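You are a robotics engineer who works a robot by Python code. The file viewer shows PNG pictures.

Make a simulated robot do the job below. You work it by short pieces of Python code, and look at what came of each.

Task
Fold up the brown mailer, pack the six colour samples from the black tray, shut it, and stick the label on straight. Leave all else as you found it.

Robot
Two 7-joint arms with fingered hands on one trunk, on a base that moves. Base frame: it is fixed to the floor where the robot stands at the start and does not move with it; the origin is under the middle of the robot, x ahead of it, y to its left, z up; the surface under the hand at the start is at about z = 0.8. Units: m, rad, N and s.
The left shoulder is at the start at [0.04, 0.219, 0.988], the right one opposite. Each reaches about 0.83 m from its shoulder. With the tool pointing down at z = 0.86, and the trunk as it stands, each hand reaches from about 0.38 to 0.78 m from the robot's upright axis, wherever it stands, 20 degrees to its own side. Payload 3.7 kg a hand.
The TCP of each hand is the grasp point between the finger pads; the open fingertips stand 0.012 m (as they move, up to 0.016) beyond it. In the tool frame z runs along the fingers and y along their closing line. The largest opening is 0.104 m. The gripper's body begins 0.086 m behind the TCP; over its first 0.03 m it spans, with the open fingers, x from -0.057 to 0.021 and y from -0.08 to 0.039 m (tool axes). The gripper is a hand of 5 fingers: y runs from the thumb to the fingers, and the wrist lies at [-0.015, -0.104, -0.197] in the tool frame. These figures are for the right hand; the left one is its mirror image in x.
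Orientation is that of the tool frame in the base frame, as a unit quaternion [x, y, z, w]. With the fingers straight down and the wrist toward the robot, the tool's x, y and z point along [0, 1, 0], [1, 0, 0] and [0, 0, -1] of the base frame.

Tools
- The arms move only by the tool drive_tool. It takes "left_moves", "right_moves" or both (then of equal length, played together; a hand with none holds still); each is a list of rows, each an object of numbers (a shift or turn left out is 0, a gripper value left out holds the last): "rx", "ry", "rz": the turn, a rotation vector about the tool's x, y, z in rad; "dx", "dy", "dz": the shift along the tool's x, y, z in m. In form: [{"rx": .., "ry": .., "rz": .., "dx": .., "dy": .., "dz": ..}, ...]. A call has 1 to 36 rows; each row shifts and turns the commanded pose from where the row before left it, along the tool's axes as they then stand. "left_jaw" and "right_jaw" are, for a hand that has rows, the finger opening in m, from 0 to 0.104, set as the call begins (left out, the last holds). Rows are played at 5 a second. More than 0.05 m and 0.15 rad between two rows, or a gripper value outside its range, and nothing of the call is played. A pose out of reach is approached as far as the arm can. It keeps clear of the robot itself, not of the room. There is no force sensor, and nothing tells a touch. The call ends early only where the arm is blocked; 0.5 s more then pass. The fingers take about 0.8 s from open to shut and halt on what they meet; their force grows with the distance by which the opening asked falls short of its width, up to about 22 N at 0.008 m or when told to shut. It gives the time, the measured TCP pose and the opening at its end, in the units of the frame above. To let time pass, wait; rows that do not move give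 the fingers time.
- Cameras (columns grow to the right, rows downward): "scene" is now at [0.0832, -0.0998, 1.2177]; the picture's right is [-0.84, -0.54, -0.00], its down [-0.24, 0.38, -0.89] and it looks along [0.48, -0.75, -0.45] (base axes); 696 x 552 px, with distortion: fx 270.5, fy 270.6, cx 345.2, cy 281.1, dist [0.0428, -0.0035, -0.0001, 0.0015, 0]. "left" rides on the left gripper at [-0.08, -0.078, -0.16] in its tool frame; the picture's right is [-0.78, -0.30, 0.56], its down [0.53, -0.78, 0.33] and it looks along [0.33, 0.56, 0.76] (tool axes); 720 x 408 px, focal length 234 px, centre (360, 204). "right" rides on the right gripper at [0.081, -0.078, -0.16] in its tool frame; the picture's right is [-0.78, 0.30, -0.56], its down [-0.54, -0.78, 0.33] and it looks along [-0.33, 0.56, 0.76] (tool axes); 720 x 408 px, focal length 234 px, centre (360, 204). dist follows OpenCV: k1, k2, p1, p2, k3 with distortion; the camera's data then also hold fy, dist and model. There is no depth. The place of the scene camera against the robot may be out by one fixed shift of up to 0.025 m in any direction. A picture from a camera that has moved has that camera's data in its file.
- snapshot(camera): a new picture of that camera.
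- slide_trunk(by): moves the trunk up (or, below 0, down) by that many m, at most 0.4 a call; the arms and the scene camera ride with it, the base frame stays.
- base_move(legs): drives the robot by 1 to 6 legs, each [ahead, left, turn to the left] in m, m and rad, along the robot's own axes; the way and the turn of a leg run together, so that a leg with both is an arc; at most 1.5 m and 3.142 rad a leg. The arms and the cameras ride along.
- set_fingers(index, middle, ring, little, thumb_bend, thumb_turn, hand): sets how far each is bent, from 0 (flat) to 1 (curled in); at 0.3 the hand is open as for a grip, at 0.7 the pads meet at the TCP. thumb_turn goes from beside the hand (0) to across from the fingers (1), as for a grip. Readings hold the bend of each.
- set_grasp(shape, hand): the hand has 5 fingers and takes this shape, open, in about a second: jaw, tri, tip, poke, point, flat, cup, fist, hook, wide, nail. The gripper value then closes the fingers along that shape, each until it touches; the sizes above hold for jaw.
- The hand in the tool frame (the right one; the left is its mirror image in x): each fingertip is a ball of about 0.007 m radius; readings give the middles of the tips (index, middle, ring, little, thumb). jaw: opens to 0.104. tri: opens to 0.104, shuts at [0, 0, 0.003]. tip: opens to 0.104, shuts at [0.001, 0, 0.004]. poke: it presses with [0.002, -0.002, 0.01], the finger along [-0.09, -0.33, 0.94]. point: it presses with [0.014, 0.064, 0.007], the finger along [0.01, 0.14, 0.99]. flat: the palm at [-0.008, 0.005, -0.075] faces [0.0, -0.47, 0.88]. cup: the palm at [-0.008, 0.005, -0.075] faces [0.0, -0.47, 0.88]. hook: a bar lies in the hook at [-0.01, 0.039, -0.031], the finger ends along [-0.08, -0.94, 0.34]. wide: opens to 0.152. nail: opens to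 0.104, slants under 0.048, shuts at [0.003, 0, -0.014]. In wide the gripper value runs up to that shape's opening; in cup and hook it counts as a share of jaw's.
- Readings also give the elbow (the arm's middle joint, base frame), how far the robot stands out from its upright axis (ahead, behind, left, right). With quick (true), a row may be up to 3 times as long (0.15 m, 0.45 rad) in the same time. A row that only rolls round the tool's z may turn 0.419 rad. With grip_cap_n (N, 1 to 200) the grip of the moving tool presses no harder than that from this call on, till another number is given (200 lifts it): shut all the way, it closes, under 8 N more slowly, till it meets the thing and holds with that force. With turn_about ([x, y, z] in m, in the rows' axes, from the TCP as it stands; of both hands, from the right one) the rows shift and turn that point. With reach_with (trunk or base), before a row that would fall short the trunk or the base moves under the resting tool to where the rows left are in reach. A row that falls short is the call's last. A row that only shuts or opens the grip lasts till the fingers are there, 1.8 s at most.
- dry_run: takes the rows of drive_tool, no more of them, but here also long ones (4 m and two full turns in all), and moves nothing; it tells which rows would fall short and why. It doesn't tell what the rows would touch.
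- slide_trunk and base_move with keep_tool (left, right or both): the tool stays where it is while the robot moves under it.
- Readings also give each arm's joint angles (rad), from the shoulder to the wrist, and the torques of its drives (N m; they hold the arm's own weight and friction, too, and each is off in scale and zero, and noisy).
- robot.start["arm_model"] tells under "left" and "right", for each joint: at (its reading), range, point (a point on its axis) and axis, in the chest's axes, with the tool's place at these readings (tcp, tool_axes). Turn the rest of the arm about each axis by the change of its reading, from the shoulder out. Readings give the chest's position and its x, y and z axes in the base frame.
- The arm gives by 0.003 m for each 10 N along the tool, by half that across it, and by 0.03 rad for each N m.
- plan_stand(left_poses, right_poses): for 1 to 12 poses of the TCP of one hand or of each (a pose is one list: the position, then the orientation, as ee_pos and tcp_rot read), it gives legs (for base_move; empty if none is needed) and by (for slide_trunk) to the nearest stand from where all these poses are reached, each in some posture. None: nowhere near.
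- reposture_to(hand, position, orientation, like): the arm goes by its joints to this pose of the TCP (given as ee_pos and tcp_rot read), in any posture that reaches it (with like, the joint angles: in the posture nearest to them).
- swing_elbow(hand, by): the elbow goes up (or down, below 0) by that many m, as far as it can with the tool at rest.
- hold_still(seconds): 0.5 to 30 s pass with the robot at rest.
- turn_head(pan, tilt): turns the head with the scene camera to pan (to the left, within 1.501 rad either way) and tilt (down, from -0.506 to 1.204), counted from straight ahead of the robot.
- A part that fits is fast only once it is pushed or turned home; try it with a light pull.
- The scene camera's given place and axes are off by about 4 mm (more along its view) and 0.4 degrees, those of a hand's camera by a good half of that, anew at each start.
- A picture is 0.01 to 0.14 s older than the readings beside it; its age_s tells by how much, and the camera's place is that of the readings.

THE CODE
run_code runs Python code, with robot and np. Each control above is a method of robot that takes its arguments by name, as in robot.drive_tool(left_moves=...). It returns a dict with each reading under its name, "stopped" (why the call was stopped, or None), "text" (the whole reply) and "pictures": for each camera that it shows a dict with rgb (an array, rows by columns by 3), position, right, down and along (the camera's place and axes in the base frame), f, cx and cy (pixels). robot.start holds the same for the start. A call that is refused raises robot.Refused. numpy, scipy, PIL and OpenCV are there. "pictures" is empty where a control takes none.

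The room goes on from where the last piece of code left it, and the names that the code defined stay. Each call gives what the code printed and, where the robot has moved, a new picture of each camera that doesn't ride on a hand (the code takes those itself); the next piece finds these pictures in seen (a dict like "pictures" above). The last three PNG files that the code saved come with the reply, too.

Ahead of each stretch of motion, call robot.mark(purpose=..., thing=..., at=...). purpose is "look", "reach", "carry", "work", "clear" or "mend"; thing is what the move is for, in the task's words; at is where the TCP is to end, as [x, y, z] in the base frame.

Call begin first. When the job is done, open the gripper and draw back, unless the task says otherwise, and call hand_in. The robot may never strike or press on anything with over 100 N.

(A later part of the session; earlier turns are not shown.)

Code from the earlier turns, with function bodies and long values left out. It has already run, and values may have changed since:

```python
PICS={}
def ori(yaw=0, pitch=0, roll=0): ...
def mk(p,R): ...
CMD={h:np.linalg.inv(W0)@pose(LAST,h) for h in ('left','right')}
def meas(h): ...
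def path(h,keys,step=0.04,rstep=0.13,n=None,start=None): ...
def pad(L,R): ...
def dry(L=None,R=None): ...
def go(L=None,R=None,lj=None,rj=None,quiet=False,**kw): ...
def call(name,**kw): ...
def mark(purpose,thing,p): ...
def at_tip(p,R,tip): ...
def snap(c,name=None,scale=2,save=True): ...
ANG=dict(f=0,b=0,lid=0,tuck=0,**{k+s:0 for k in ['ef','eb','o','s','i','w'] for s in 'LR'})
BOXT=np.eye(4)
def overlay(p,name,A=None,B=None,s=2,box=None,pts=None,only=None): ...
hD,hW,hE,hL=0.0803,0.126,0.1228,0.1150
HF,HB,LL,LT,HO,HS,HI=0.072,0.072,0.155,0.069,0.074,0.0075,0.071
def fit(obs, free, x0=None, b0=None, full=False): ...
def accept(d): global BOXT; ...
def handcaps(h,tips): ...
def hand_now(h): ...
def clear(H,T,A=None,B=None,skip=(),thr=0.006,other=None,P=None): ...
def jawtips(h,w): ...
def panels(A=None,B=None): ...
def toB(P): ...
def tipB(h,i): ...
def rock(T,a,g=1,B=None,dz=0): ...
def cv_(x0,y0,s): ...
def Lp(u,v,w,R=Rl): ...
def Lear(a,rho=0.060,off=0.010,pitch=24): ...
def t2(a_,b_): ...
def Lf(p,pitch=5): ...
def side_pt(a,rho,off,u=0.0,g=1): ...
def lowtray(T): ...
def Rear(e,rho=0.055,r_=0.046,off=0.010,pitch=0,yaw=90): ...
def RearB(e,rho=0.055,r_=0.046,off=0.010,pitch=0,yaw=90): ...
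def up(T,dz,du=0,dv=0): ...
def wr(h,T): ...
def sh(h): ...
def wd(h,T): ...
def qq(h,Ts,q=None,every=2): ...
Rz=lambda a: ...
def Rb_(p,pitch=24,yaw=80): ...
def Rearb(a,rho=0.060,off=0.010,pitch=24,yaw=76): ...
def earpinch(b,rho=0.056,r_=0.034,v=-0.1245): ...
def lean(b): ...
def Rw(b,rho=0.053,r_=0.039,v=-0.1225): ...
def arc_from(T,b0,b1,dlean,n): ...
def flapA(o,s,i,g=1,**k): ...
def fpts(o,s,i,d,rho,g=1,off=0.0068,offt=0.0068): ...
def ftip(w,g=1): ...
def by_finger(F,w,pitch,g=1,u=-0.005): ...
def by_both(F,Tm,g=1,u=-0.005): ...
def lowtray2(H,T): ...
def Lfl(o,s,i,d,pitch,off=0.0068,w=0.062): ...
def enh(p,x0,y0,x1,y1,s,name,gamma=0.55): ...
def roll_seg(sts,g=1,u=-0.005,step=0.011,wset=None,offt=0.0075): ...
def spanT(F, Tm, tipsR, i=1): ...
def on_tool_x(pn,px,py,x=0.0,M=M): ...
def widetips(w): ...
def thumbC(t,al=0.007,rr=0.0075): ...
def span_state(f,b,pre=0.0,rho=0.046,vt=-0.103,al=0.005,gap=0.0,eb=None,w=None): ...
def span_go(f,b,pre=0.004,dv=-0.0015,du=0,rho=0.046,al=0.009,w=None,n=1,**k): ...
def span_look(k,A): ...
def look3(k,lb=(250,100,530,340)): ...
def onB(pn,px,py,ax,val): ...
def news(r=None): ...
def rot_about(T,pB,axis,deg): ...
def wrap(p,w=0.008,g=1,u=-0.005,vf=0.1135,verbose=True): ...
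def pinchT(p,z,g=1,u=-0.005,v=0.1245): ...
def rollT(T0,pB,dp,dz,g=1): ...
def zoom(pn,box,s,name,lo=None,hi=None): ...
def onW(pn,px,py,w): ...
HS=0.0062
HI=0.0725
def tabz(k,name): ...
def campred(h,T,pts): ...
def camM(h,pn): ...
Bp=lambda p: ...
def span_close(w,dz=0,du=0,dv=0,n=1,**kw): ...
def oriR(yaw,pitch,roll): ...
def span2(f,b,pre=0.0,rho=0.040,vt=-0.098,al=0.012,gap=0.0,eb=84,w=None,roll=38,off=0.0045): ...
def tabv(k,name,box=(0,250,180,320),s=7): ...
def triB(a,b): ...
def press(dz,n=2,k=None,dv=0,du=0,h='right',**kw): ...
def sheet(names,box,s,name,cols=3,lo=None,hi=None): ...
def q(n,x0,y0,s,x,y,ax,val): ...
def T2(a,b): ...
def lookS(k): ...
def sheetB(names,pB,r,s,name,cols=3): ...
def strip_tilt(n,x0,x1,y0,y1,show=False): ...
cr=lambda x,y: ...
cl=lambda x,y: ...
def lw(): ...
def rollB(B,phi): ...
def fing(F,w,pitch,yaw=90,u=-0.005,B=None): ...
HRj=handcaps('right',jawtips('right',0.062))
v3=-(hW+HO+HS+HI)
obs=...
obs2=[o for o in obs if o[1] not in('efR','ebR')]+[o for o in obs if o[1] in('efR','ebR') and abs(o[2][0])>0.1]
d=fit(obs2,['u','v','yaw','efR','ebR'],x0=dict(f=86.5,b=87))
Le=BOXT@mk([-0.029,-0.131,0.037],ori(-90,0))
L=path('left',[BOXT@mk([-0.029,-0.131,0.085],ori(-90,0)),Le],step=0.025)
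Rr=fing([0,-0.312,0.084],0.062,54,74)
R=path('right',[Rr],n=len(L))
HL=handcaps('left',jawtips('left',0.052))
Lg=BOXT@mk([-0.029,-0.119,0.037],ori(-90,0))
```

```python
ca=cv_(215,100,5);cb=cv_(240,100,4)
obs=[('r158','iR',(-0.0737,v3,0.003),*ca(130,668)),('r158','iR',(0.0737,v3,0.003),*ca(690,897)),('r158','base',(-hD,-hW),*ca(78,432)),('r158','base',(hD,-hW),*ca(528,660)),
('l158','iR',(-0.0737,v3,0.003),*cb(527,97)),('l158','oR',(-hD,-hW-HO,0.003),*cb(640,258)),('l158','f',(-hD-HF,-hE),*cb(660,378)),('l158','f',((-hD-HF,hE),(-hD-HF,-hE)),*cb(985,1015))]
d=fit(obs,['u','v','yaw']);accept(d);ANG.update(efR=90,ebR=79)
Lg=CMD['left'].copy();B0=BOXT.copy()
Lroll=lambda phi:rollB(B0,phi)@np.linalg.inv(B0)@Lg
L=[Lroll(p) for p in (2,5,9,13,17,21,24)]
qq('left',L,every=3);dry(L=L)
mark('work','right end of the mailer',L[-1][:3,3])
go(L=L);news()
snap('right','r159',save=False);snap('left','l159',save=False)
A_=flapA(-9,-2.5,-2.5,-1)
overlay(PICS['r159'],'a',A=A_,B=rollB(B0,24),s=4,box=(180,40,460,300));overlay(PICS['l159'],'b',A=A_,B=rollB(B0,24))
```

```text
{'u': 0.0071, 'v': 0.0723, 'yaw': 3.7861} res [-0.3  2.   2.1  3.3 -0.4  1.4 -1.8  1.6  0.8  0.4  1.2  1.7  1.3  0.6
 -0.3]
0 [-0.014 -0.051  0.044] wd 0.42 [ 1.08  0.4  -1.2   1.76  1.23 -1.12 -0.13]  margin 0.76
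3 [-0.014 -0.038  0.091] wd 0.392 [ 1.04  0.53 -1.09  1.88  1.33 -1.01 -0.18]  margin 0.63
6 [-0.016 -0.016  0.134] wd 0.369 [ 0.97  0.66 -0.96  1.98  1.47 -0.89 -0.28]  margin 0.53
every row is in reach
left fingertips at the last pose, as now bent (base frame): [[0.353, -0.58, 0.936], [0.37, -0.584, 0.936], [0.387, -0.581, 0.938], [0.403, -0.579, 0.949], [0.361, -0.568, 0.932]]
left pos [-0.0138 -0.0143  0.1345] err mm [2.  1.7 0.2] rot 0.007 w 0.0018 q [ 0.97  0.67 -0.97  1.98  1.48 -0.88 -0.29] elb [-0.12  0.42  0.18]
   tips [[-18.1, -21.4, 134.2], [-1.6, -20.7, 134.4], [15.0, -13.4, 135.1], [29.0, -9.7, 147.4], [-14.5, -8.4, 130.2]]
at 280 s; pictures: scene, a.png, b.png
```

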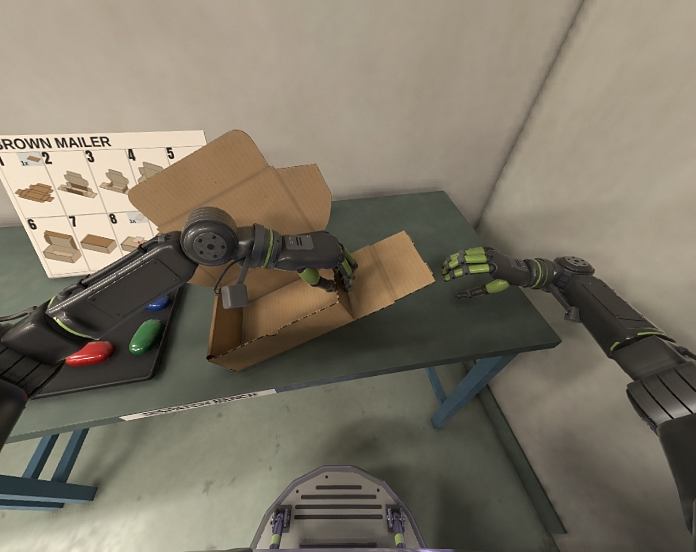

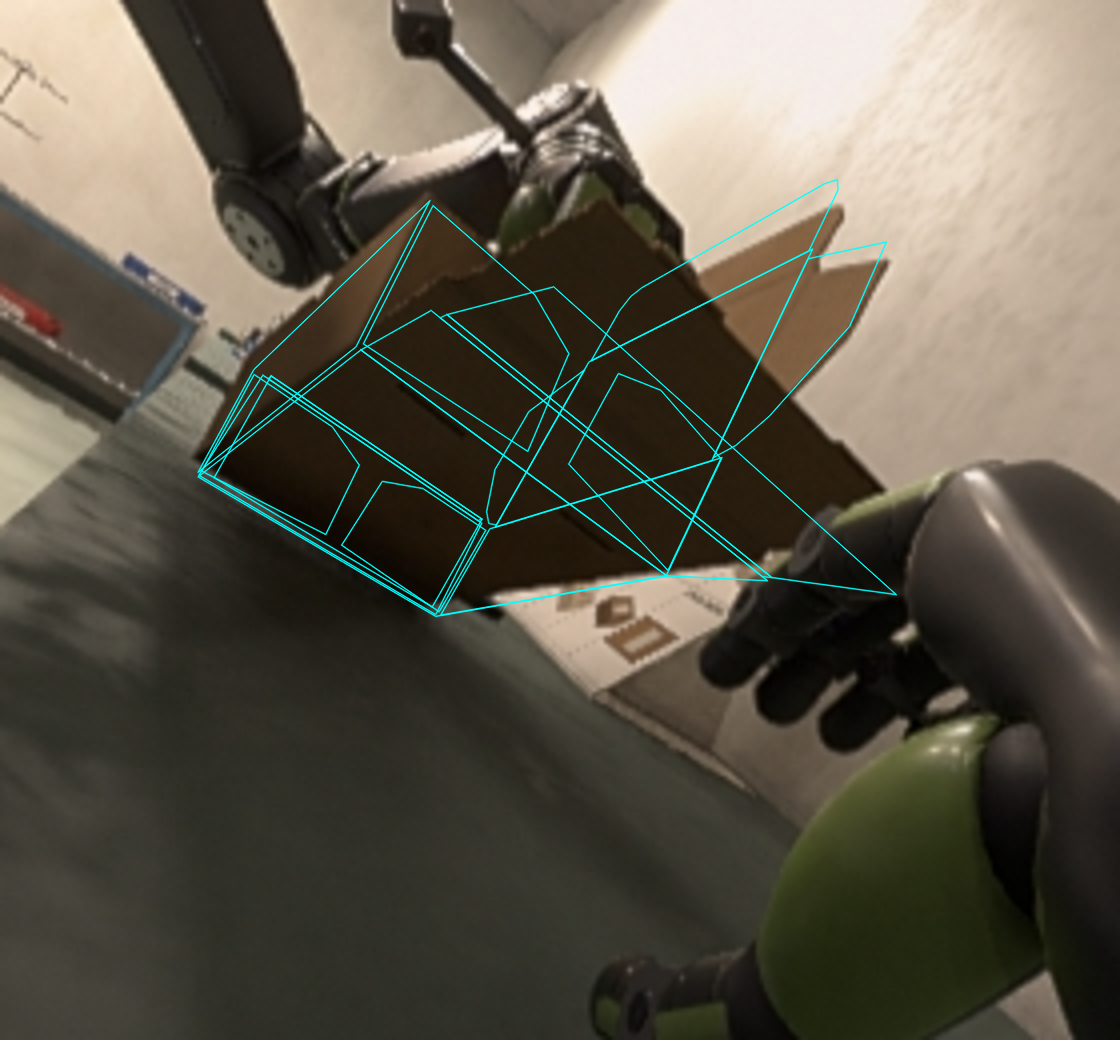

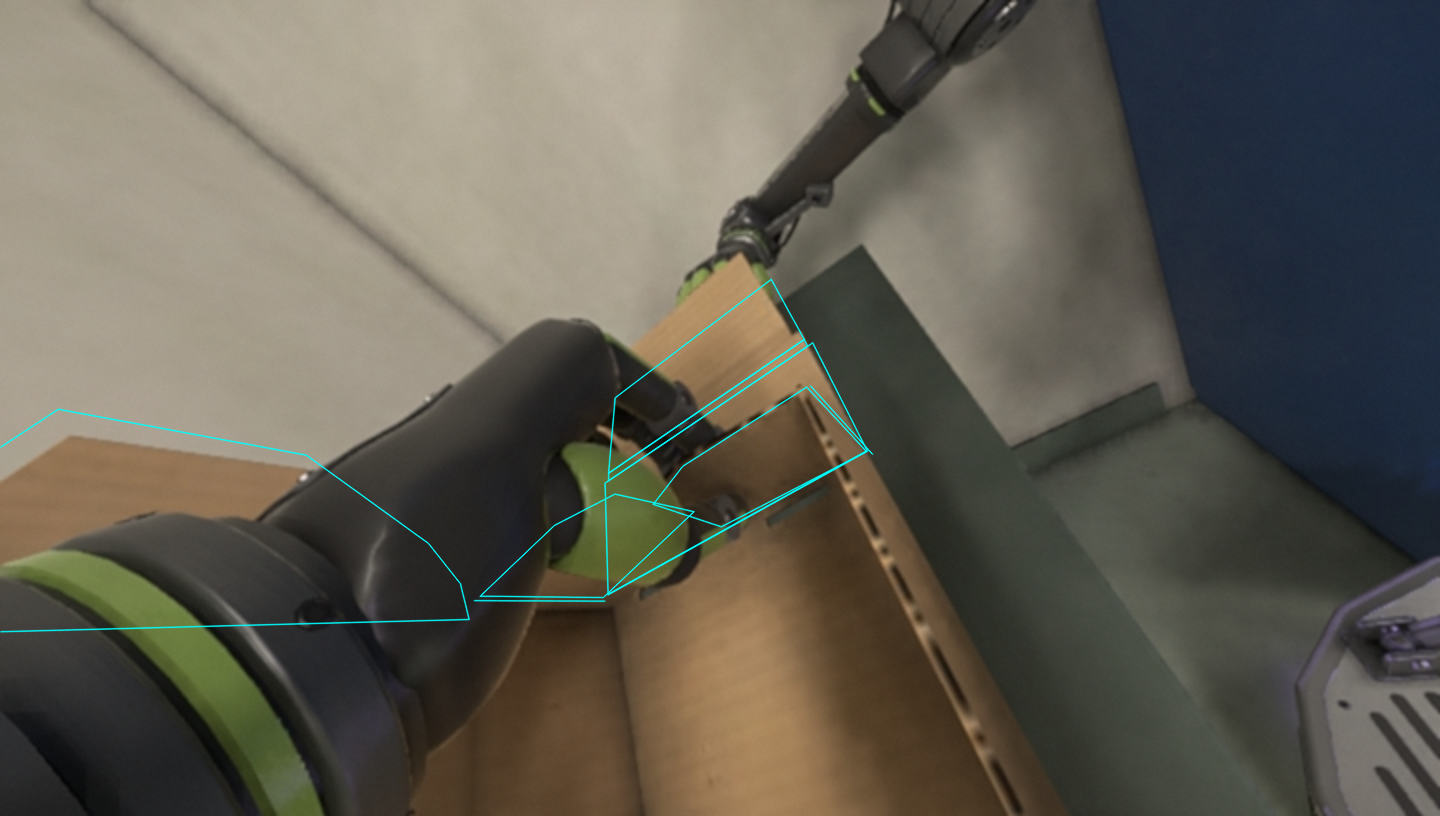

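```python
Rk=[fing([0,-0.255,0.084],0.062,54,80),fing([0,-0.229,0.085],0.062,54,84),fing([0,-0.222,0.099],0.062,52,86)]
R=path('right',Rk[:2],n=4)+path('right',Rk[2:],n=7,start=Rk[1])
L=[Lroll(p) for p in (24,24,23,21,18,14.5,11,7.5,4.5,2,0)]
HL=hand_now('left');print(clear(HL,L[-1],flapA(40,18,18,-1),thr=0.03,other=(HRj,R[-1])))
qq('right',R,every=5)
mark('work','right flap of the mailer',R[-1][:3,3])
go(L,R);news()
snap('right','r160',save=False);snap('left','l160',save=False);snap('scene','s160',save=False)
A_=flapA(35,16,16,-1)
overlay(PICS['r160'],'a',A=A_,s=4,box=(180,60,460,320));overlay(PICS['l160'],'b',A=A_);overlay(PICS['s160'],'c',A=A_,s=4,box=(200,190,480,390))
```

```text
{'i2-base': 24, 'm2-base': 24, 'r2-base': 27, 't2-base': 25, 'i0-efR': 16, 'i1-efR': 7, 'i2-efR': -3, 'm0-efR': 19, 'm1-efR': 8, 'm2-efR': -3, 'r0-efR': 15, 'r1-efR': 4, 'r2-efR': -1, 'l0-efR': 26, 'l1-efR': 16, 'l2-efR': 14, 't0-efR': 20, 't1-efR': 1, 't2-efR': 0, 'm0-ebR': 21, 'm1-ebR': 16, 'm2-ebR': 17, 'r0-ebR': 6, 'r1-ebR': -1, 'r2-ebR': 1, 'l0-ebR': 8, 'l1-ebR': -6, 'l2-ebR': -5, 'i0-oR': 25, 'i1-oR': 15, 'i2-oR': 14, 'm0-oR': 23, 'm1-oR': 14, 'm2-oR': 14, 'r1-oR': 22, 'r2-oR': 20, 'l2-oR': 28, 't2-oR': 24, 'i0-sR': 27, 'i1-sR': 27, 'm0-sR': 25, 'm1-sR': 26, 'i0-iR': 27, 'i1-iR': 28, 'm0-iR': 25, 'm1-iR': 26, 'i2-table': 25, 'm2-table': 25, 'r2-table': 28, 't2-table': 27}
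0 [ 0.019 -0.247  0.054] wd 0.569 [ 0.77  0.76 -0.76  0.88  2.61 -1.6  -1.77]  margin 0.26
5 [ 0.016 -0.18   0.059] wd 0.557 [ 0.8   0.68 -0.81  0.98  2.56 -1.57 -1.73]  margin 0.3
10 [ 0.017 -0.176  0.07 ] wd 0.554 [ 0.83  0.68 -0.82  1.01  2.55 -1.57 -1.69]  margin 0.32
left pos [-0.0145 -0.0544  0.0355] err mm [-1.  -1.8 -0. ] rot 0.008 w 0.0024 q [ 1.09  0.39 -1.23  1.74  1.21 -1.13 -0.12] elb [-0.09  0.33  0.18]
   tips [[-18.7, -60.8, 32.4], [-4.3, -60.3, 32.0], [14.4, -53.6, 35.7], [28.7, -55.1, 48.1], [-15.2, -47.3, 34.0]]
right pos [ 0.0154 -0.1764  0.0727] err mm [-1.3 -0.3  2.8] rot 0.013 w 0.0617 q [ 0.76  0.65 -0.66  1.04  2.44 -1.59 -1.63] elb [-0.26 -0.37  0.14]
   tips [[9.5, -150.7, 99.5], [26.3, -149.3, 101.1], [42.0, -152.9, 103.3], [57.3, -161.5, 113.0], [15.3, -198.3, 39.9]]
at 284 s; pictures: scene, a.png, b.png, c.png
```

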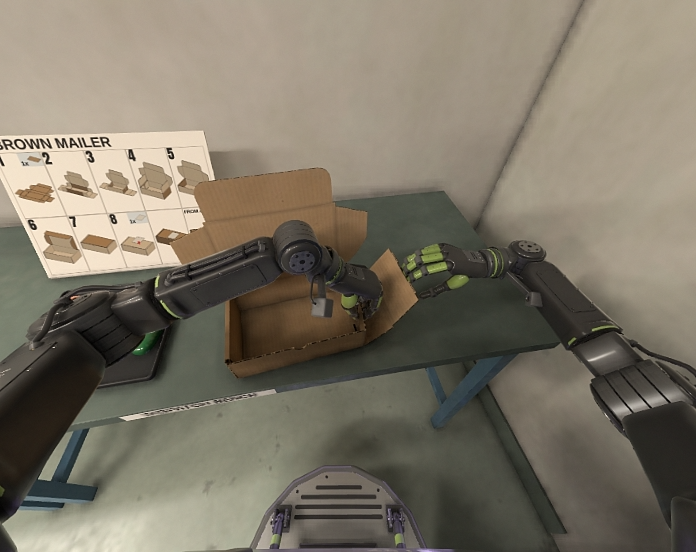

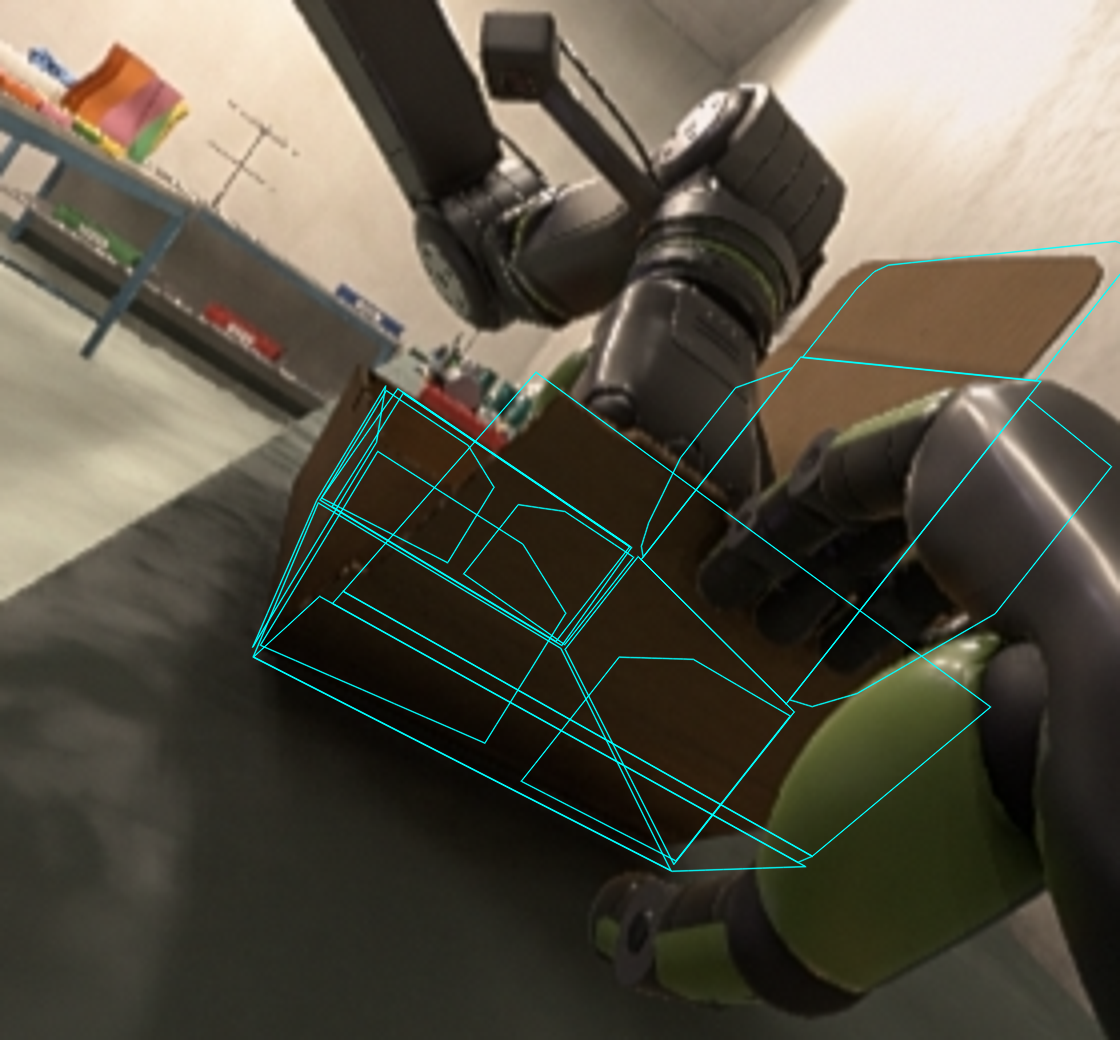

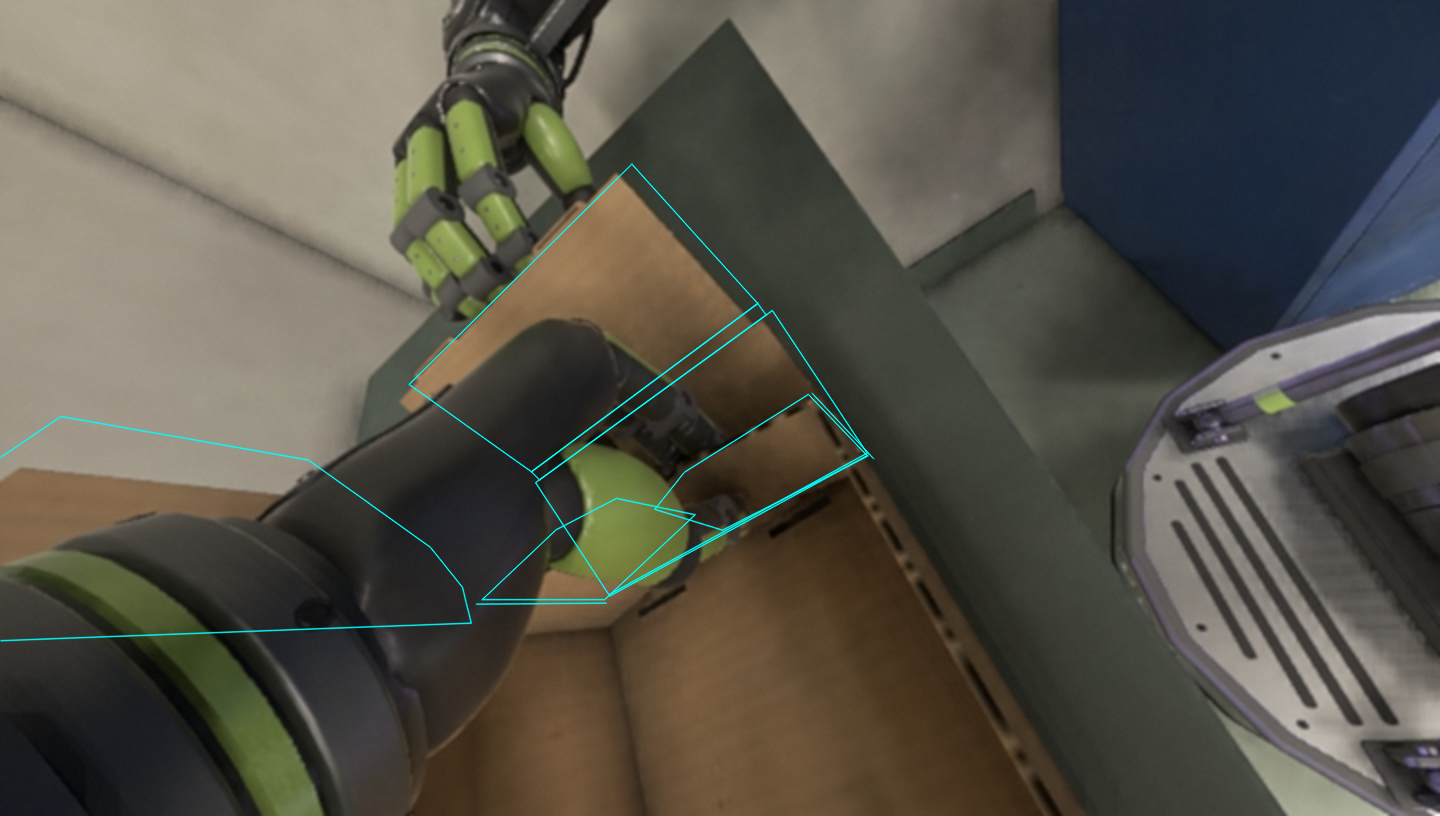

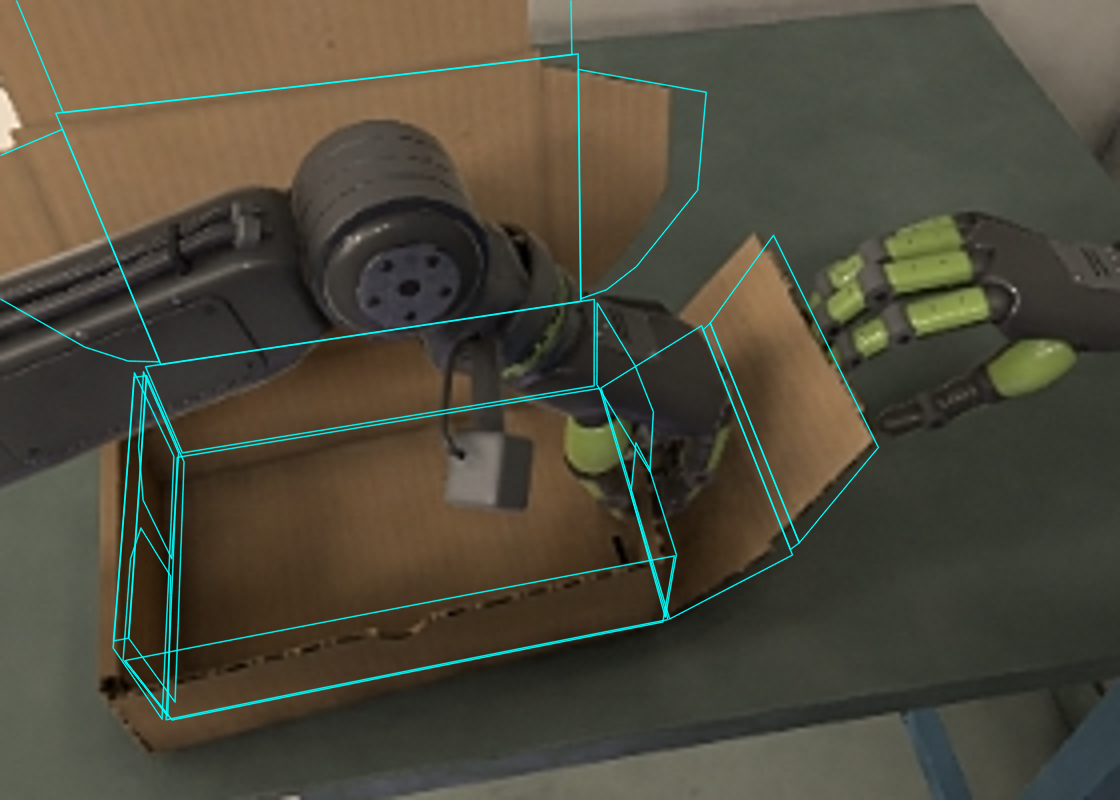

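```python
cc=cv_(200,190,4)
obs=[('s160','base',(-hD,hW+0.0015,0),*cc(152,755)),('s160','iR',(-0.0737,v3),*cc(874,441)),('s160','iR',(0.0737,v3),*cc(756,233)),('s160','oR',(-hD,-hW-HO),*cc(778,541)),('s160','base',(-hD,-hW,0),*cc(667,620)),
('l160','iR',(-0.0737,v3,0.003),617,173),('l160','iR',(0.0737,v3,0.003),401,402),('l160','base',(hD-0.0015,-hW,0.003),611,627),('l160','f',(-hD-HF,-hE),814,400),('l160','f',((-hD-HF,hE),(-hD-HF,-hE)),1047,800)]
d=fit(obs,['u','v','yaw','oR','sR','iR'],x0=dict(oR=40,sR=10,iR=10))
d=fit(obs,['u','v','yaw','oR','iR'],x0=dict(oR=40,sR=5,iR=10));accept(d);ANG['sR']=5
overlay(PICS['s160'],'c',s=4,box=(200,190,480,390));zoom('l160',(280,170,460,330),6,'b')
print([np.round(tipB('left',i)*1e3,1) for i in range(5)]);print([np.round(tipB('right',i)*1e3,1) for i in range(5)])
```

```text
{'u': -0.0012, 'v': 0.0807, 'yaw': 7.5809, 'oR': 39.6779, 'sR': 22.9444, 'iR': -7.8162} res [ 0.4 -0.3  1.1 -1.7  0.5 -1.  -0.8  0.5 -2.1 -0.1  0.   1.   0.   0.6
  0.4 -2.7 -0.   1.  -1.2]
{'u': -0.0012, 'v': 0.0807, 'yaw': 7.5791, 'oR': 39.8802, 'iR': 11.2552} res [ 0.4 -0.3  1.1 -1.7  0.5 -1.  -0.8  0.5 -2.1 -0.1  0.1  1.1  0.   0.6
  0.4 -2.7 -0.   1.  -1.2]
[array([ -36. , -138. ,   33.9]), array([ -21.6, -139.3,   33.5]), array([  -2.3, -135.1,   37.2]), array([  11.7, -138.5,   49.6]), array([ -30.7, -125. ,   35.5])]
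[array([ -19.9, -230.8,  101. ]), array([  -3.1, -231.6,  102.6]), array([  12.1, -237.2,  104.8]), array([  26. , -247.7,  114.5]), array([ -20.4, -278.7,   41.4])]
at 284 s; pictures: c.png, b.png
```

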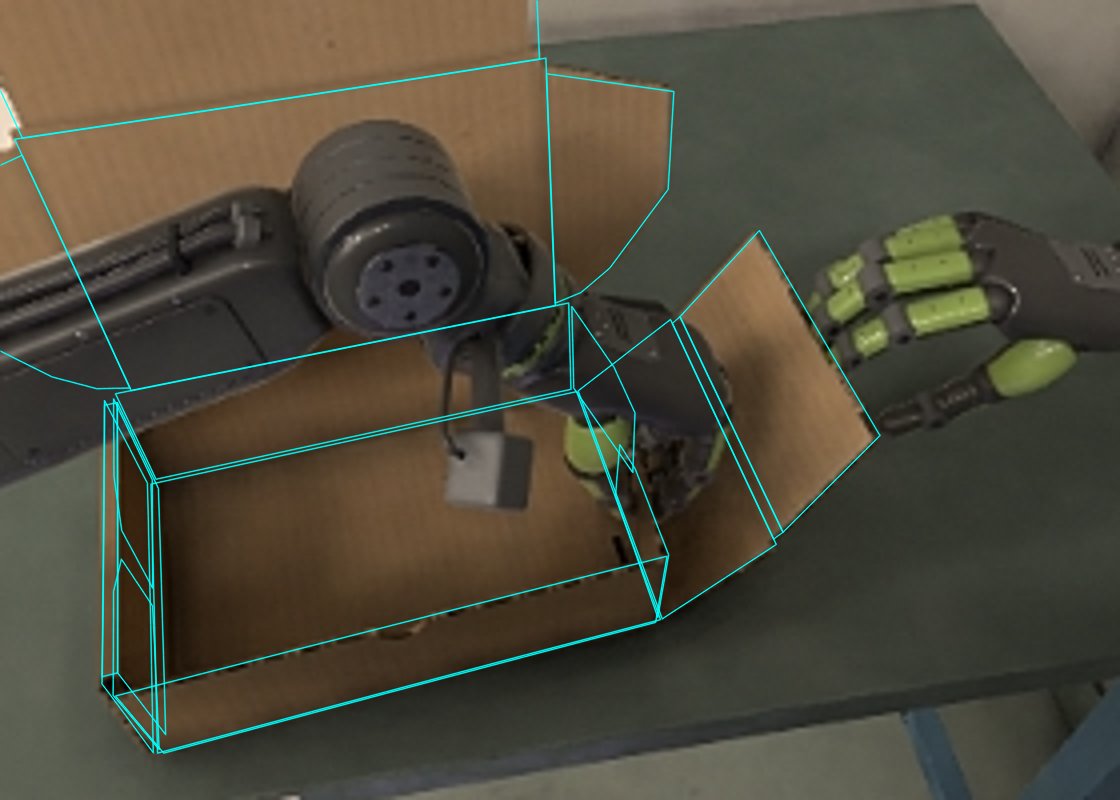

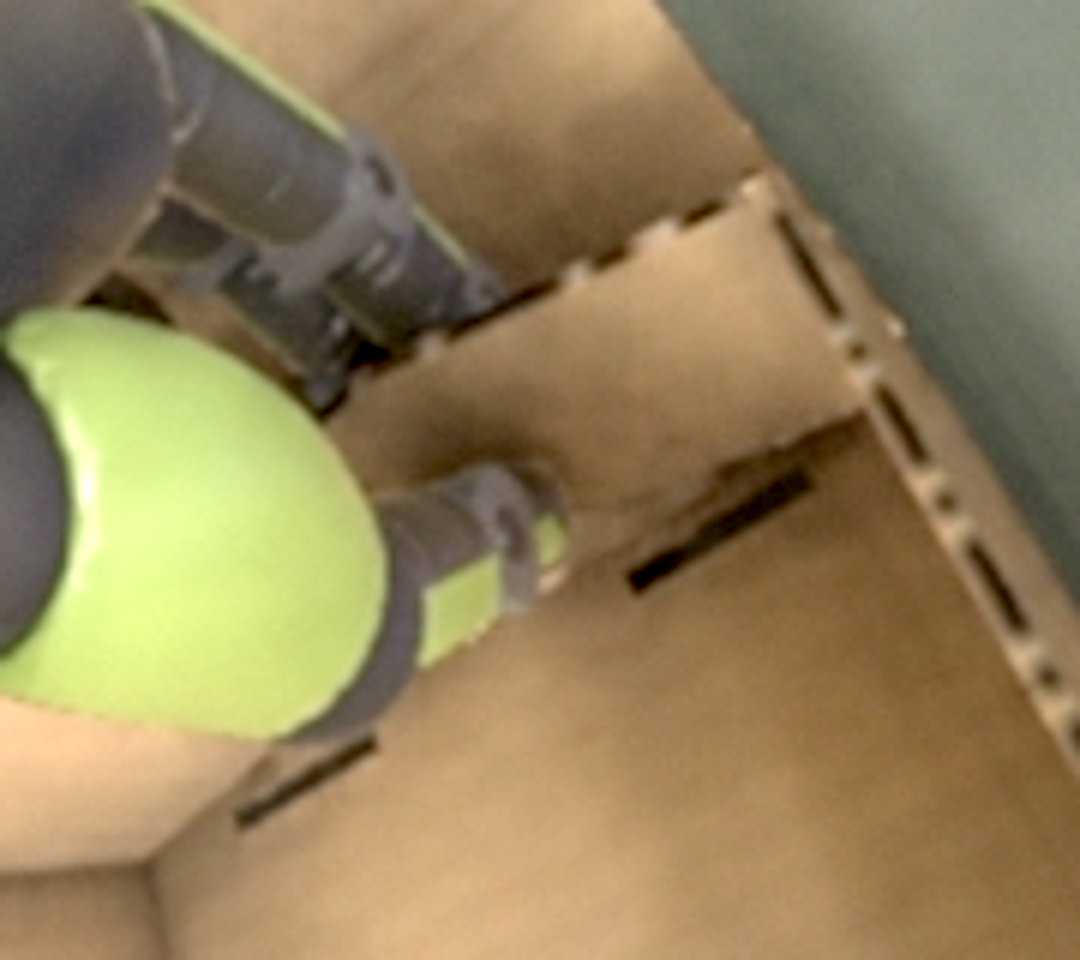

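```python
Tb=np.linalg.inv(BOXT)@CMD['left'];print(Tb[:3,3])
Lp=BOXT@mk([-0.012,0.028,0.0125],ori(-90,6))
keys=[BOXT@mk([-0.031,-0.130,0.05],ori(-91,0)),BOXT@mk([-0.03,-0.124,0.088],ori(-91,1)),BOXT@mk([-0.024,-0.08,0.098],ori(-90,3)),BOXT@mk([-0.014,0.018,0.05],ori(-90,6)),up(Lp,0.01)]
L=[CMD['left']]+path('left',keys,step=0.032)+[up(Lp,0.004),Lp]
HL=handcaps('left',jawtips('left',0.018));HR=hand_now('right')
for a in L:print(np.round((np.linalg.inv(BOXT)@a)[:3,3],3),clear(HL,a,A=dict(efR=82,ebR=82),thr=0.008,other=(HR,meas('right'))))
```

```text
[-0.0297 -0.1306  0.037 ]
[-0.03  -0.131  0.037] {'i2-efR': 7, 'm2-efR': 5, 'r2-efR': 7, 'i1-oR': 5, 'i2-oR': 3, 'm1-oR': 3, 'm2-oR': 3, 'r1-oR': 7, 'r2-oR': 4}
[-0.031 -0.129  0.067] {'i2-efR': 5, 'm2-efR': 3, 'r2-efR': 6}
[-0.029 -0.117  0.092] {'i2-efR': 7}
[-0.025 -0.088  0.098] {}
[-0.021 -0.058  0.095] {}
[-0.019 -0.03   0.086] {}
[-0.016 -0.004  0.071] {}
[-0.014  0.018  0.051] {}
[-0.012  0.028  0.022] {'t2-base': 8}
[-0.012  0.028  0.016] {'i2-base': 4, 'm2-base': 4, 't2-base': 2, 'i2-table': 6, 'm2-table': 6, 't2-table': 3}
[-0.012  0.028  0.012] {'i2-base': 0, 'm2-base': 0, 'r2-base': 4, 't2-base': -2, 'i2-table': 2, 'm2-table': 2, 'r2-table': 6, 't2-table': -1}
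at 284 s; pictures: none, as the robot has not moved
```

```python
Lp=BOXT@mk([-0.012,0.030,0.0105],ori(-90,2))
keys=[BOXT@mk([-0.031,-0.130,0.05],ori(-91,0)),BOXT@mk([-0.03,-0.126,0.090],ori(-91,1)),BOXT@mk([-0.024,-0.08,0.10],ori(-90,2)),BOXT@mk([-0.014,0.02,0.05],ori(-90,2)),up(Lp,0.011)]
L=[CMD['left']]+path('left',keys,step=0.032)+[up(Lp,0.004),Lp]
mark('reach','floor of the mailer, to hold it down',Lp[:3,3])
go(L,lj=0.015);news()
snap('right','r161',save=False);snap('left','l161',save=False);snap('scene','s161',save=False)
overlay(PICS['l161'],'b');overlay(PICS['s161'],'c',s=4,box=(200,190,480,390))
```

```text
left pos [-0.0186  0.1055  0.0133] err mm [-1.5 -3.3  4.3] rot 0.012 w 0.0151 q [ 0.9   0.89 -1.1   1.99  1.39 -1.   -0.36] elb [-0.16  0.48  0.19]
   tips [[-23.3, 91.1, 10.0], [-5.9, 91.8, 10.3], [11.1, 94.5, 13.8], [24.7, 94.8, 26.0], [-20.4, 120.3, 9.6]]
at 287 s; pictures: scene, b.png, c.png
```

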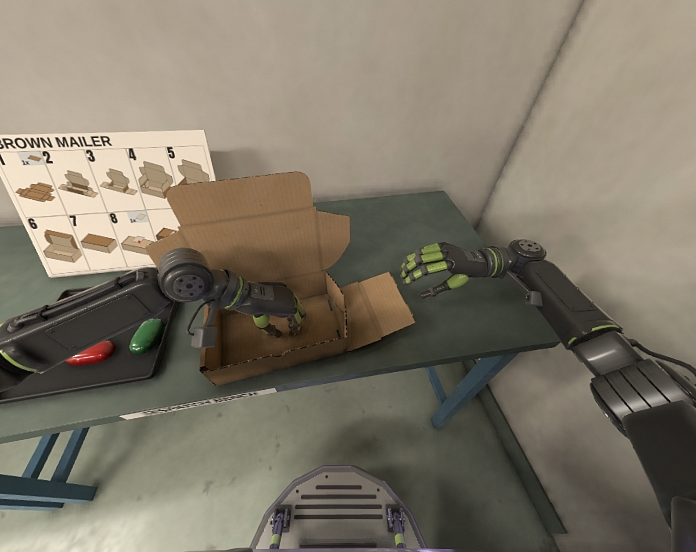

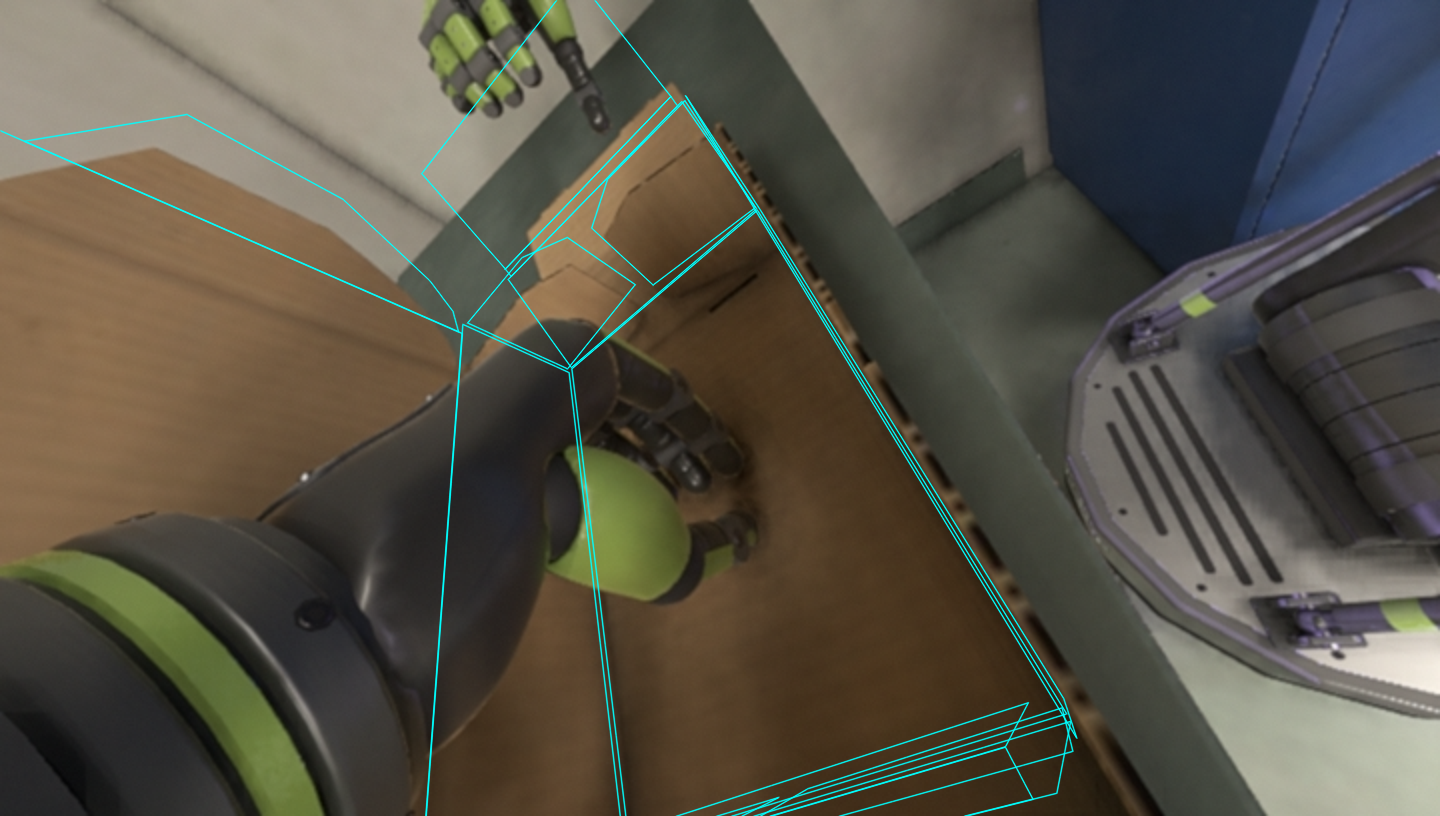

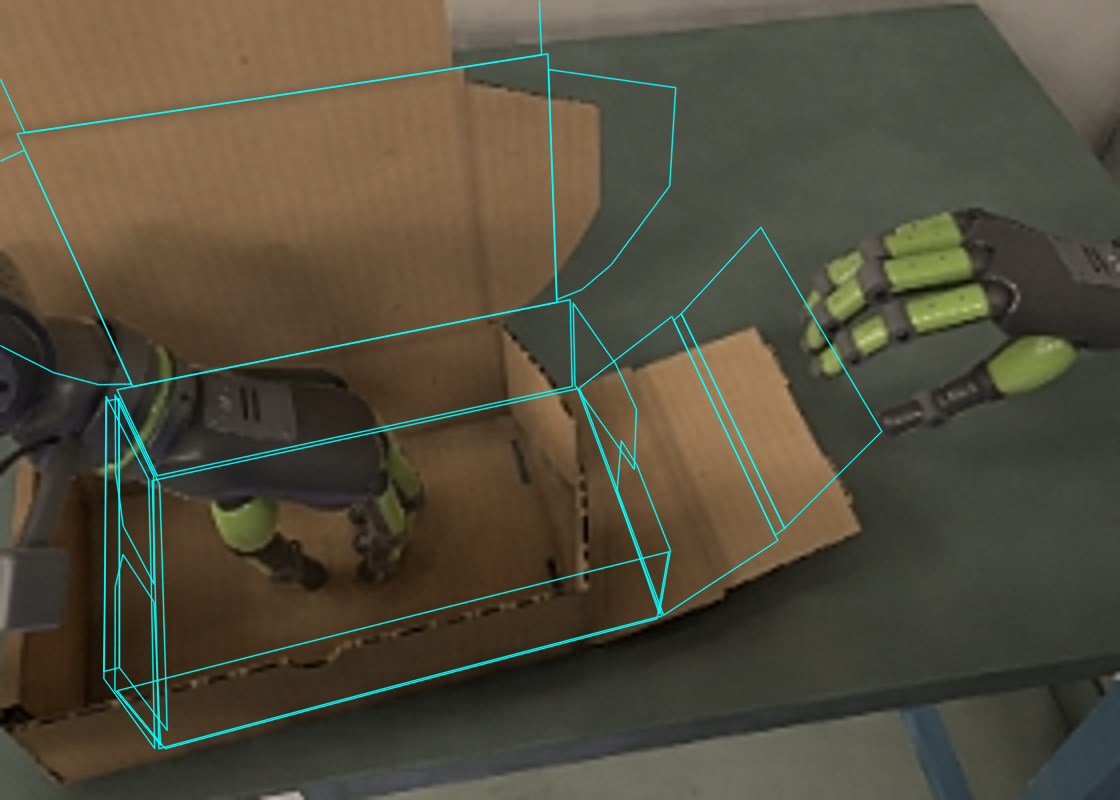

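```python
obs=[('s161','base',(-hD,hW+0.0015,0),*cc(62,783)),('s161','iR',(-0.0737,v3),*cc(862,529)),('s161','iR',(0.0737,v3),*cc(757,327)),('s161','oR',(-hD,-hW-HO),*cc(724,597)),('s161','base',(-hD,-hW,0),*cc(585,648)),('s161','base',(hD-0.0015,-hE+0.0015,0.003),*cc(512,413)),
('l161','iR',(-0.0737,v3,0.003),674,83),('l161','iR',(0.0737,v3,0.003),528,233),('l161','f',(-hD-HF,-hE),718,127),('l161','f',((-hD-HF,hE),(-hD-HF,-hE)),1143,800)]
d=fit(obs,['u','v','yaw','oR','iR'],x0=dict(oR=20,sR=3,iR=3));accept(d);ANG.update(sR=3,efR=75,ebR=75)
overlay(PICS['s161'],'c',s=4,box=(190,190,480,400));overlay(PICS['r161'],'a',s=4,box=(180,60,460,320))
print([np.round(tipB('left',i)*1e3,1) for i in range(5)]);print([np.round(tipB('right',i)*1e3,1) for i in range(5)])
print((np.linalg.inv(BOXT)@np.c_[panels()['iR'][1],np.ones(4)].T).T[:,:3].round(3))
```

```text
{'u': -0.0106, 'v': 0.1208, 'yaw': 6.9601, 'oR': 11.1363, 'iR': 3.3421} res [-0.4 -0.7  0.  -0.1 -0.3 -0.2 -0.2 -0.1  0.2 -0.7 -1.  -0.9 -0.4 -0.
  0.2  0.4  0.6 -1.4  0.2]
[array([-16.2, -28. ,  11.5]), array([  1.2, -29.3,  11.8]), array([ 18.3, -28.7,  15.3]), array([ 31.9, -30.1,  27.5]), array([-9.8,  0.7, 11.1])]
[array([ -14. , -270.9,  100.3]), array([   3.5, -272.8,  101.3]), array([  18.1, -276.9,  104.2]), array([  32.2, -287.1,  113.9]), array([ -13.8, -319. ,   40.9])]
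[[-0.077 -0.205  0.017]
 [-0.074 -0.274  0.039]
 [ 0.074 -0.274  0.039]
 [ 0.077 -0.205  0.017]]
at 287 s; pictures: c.png, a.png
```

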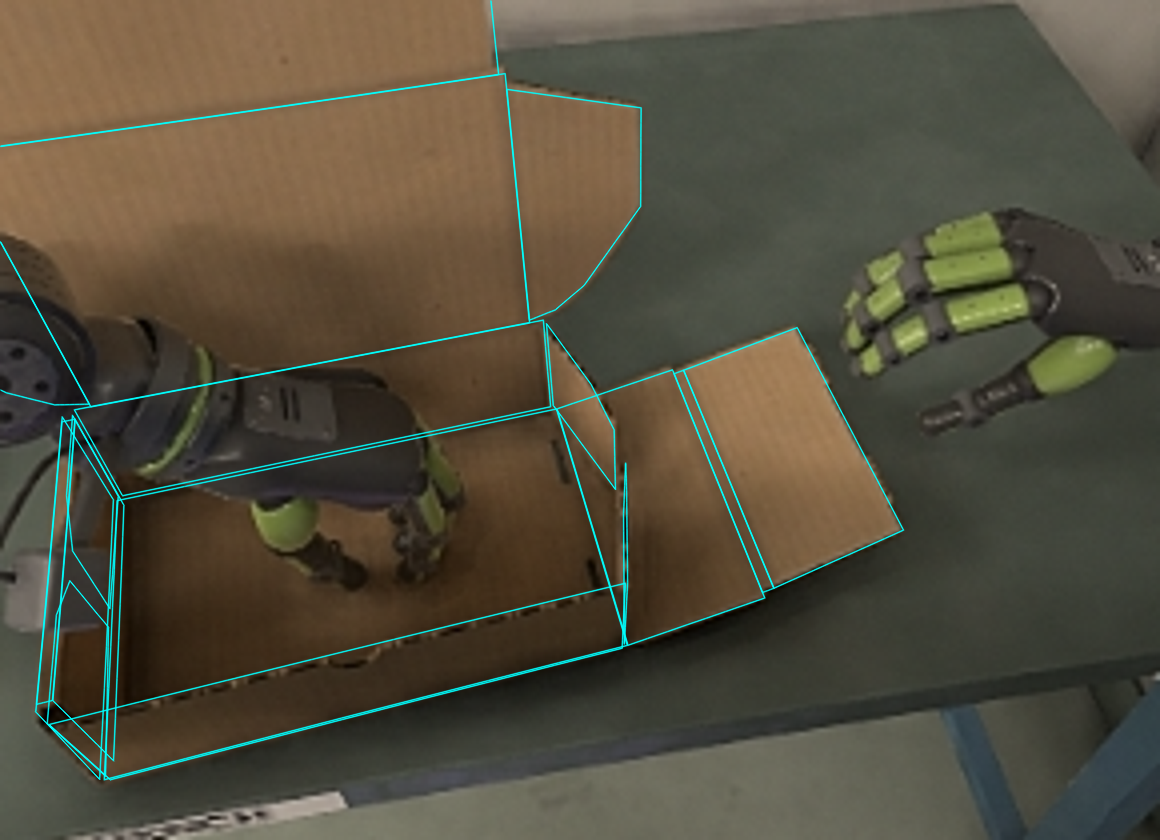

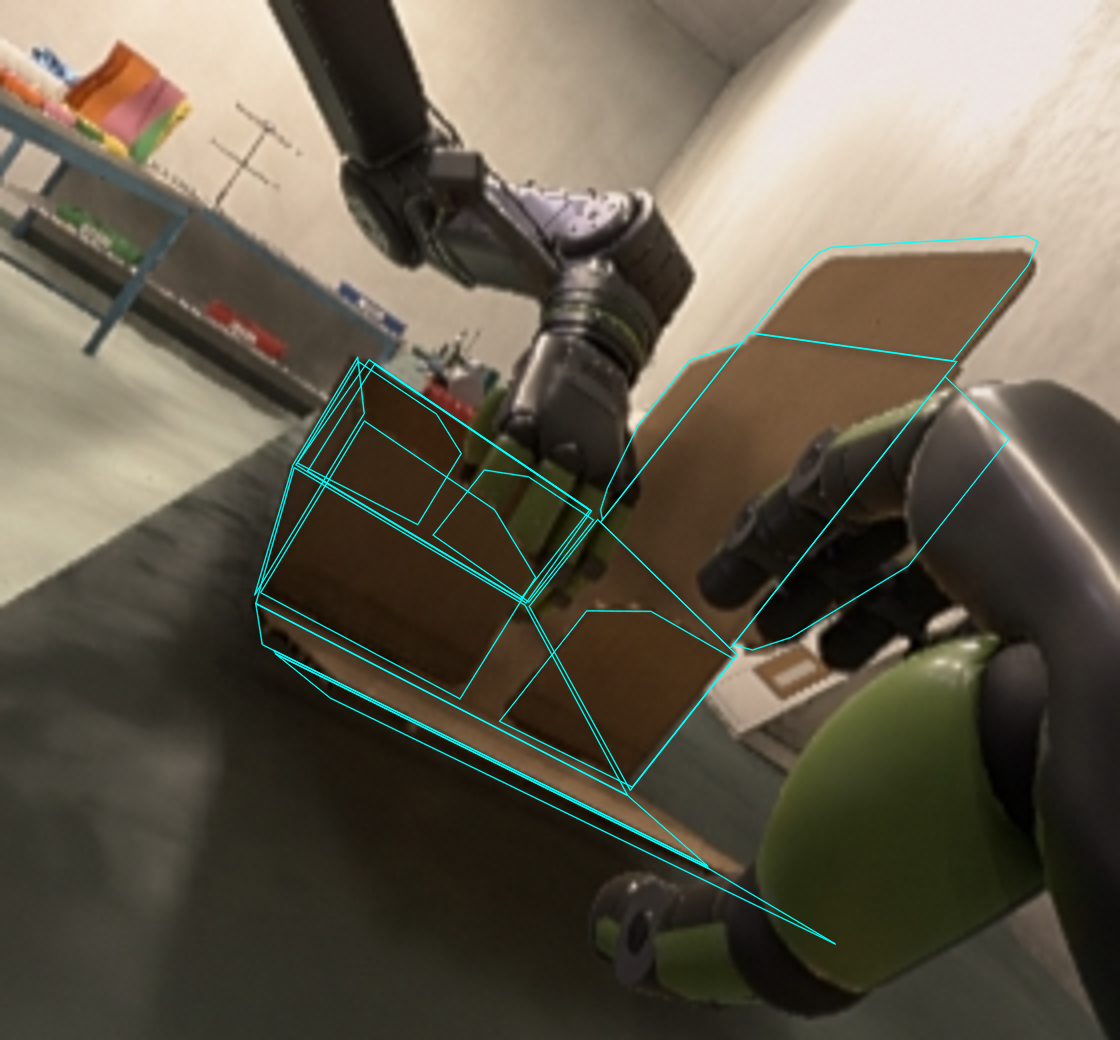

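```python
def thumbT(F,w,pitch,yaw=90,u=-0.005):return BOXT@at_tip([u,F[1],F[2]],ori(yaw,pitch),ftip(w,-1)[1])
Lp2=BOXT@mk([-0.012,0.036,0.0115],ori(-90,4))
HL=hand_now('left');W_=0.07;HRj=handcaps('right',jawtips('right',W_))
K1=[thumbT([0,-0.305,0.017],W_,54,86),thumbT([0,-0.245,0.0135],W_,55,88)]
for T in K1:print(clear(HRj,T,thr=0.01,other=(HL,Lp2)),round(wd('right',T),3))
S1=[(22,3,3,0.03,55),(35,4,4,0.028,54),(50,5,5,0.027,52),(65,6,6,0.026,50),(78,7,7,0.025,47),(88,8,8,0.025,45)]
K2=[]
for o,s,i,d_,p in S1:
    F,_=fpts(o,s,i,d_,0.03,-1);T=thumbT(F,W_,p);K2.append(T)
    print((o,s,i),F.round(3),clear(HRj,T,flapA(o,s,i,-1,efR=90,ebR=90),thr=0.012,other=(HL,Lp2)),round(wd('right',T),3))
```

```text
{'t2-table': 9} 0.573
{'t1-iR': -10, 't2-iR': -2, 't2-table': 5} 0.556
(22, 3, 3) [ 0.    -0.231  0.039] {'t0-iR': 10, 't1-iR': -10, 't2-iR': -6} 0.546
(35, 4, 4) [ 0.    -0.218  0.061] {'t0-iR': 8, 't1-iR': -5, 't2-iR': -1} 0.531
(50, 5, 5) [ 0.    -0.199  0.083] {'t1-iR': 2, 't2-iR': 0} 0.514
(65, 6, 6) [ 0.    -0.175  0.099] {'t1-iR': 7, 't2-iR': 0} 0.5
(78, 7, 7) [ 0.    -0.151  0.107] {'t1-iR': 11, 't2-iR': 0} 0.488
(88, 8, 8) [ 0.    -0.131  0.109] {'t2-iR': 0} 0.481
at 287 s; pictures: none, as the robot has not moved
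```

```python
K1=[thumbT([0,-0.305,0.018],W_,54,86),thumbT([0,-0.262,0.015],W_,56,88)]
S1=[(20,4,4,0.054,57),(30,5,5,0.045,57),(42,6,6,0.036,56),(55,6,6,0.028,53),(67,7,7,0.025,50),(78,7,7,0.025,47),(88,8,8,0.025,45)]
K2=[]
for T in K1:print(clear(HRj,T,thr=0.01,other=(HL,Lp2)))
for o,s,i,d_,p in S1:
    F,_=fpts(o,s,i,d_,0.03,-1);T=thumbT(F,W_,p);K2.append(T)
    print((o,s,i),F.round(3),clear(HRj,T,flapA(o,s,i,-1,efR=90,ebR=90),thr=0.008))
R=path('right',K1,step=0.025)+path('right',K2[:3],step=0.016,start=K1[-1])
Lm=BOXT@mk([-0.011,0.012,0.026],ori(-90,3))
L=[up(CMD['left'],0.012),Lm,up(Lp2,0.006),Lp2]
print(len(R));dry(L,R)
mark('work','right flap of the mailer',R[-1][:3,3])
go(L,R,rj=W_);news()
snap('right','r162',save=False);snap('left','l162',save=False);snap('scene','s162',save=False)
A_=flapA(42,6,6,-1,efR=80,ebR=80)
overlay(PICS['l162'],'b',A=A_,s=4,box=(220,0,460,240));overlay(PICS['s162'],'c',A=A_,s=4,box=(190,190,480,400))
```

```text
{'t2-table': 10}
{'t1-iR': -2, 't2-iR': 2, 't2-table': 7}
(20, 4, 4) [ 0.    -0.253  0.047] {'t1-iR': -7, 't2-iR': -5}
(30, 5, 5) [ 0.    -0.236  0.065] {'t1-iR': -4, 't2-iR': -1}
(42, 6, 6) [ 0.    -0.214  0.08 ] {'t1-iR': 1, 't2-iR': 0}
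(55, 6, 6) [ 0.    -0.191  0.091] {'t1-iR': 5, 't2-iR': 0}
(67, 7, 7) [ 0.   -0.17  0.1 ] {'t2-iR': 0}
(78, 7, 7) [ 0.    -0.151  0.107] {'t2-iR': 0}
(88, 8, 8) [ 0.    -0.131  0.109] {'t2-iR': 0}
9
every row is in reach
left fingertips at the last pose, as now bent (base frame): [[0.383, -0.42, 0.808], [0.4, -0.423, 0.808], [0.417, -0.424, 0.812], [0.431, -0.427, 0.825], [0.393, -0.392, 0.807]]
right fingertips at the last pose, as now bent (base frame): [[0.365, -0.608, 0.949], [0.382, -0.61, 0.949], [0.397, -0.615, 0.952], [0.411, -0.626, 0.961], [0.365, -0.652, 0.886]]
left pos [-0.0264  0.1537  0.0138] err mm [ 0.5 -1.4  3.8] rot 0.006 w 0.0151 q [ 0.83  1.05 -1.05  2.04  1.52 -0.94 -0.52] elb [-0.19  0.52  0.2 ]
   tips [[-31.2, 139.3, 10.9], [-13.9, 139.9, 11.2], [3.1, 142.4, 14.7], [16.7, 142.9, 26.9], [-29.3, 168.3, 9.1]]
right pos [ 0.0045 -0.0731  0.1188] err mm [-3.3 -2.5  3. ] rot 0.006 w 0.073 q [ 0.78  0.53 -0.7   1.24  2.43 -1.46 -1.48] elb [-0.25 -0.34  0.13]
   tips [[-4.9, -48.1, 150.2], [12.4, -45.1, 151.2], [28.1, -45.9, 154.8], [44.5, -55.3, 159.8], [7.6, -95.9, 79.1]]
at 289 s; pictures: scene, b.png, c.png
```

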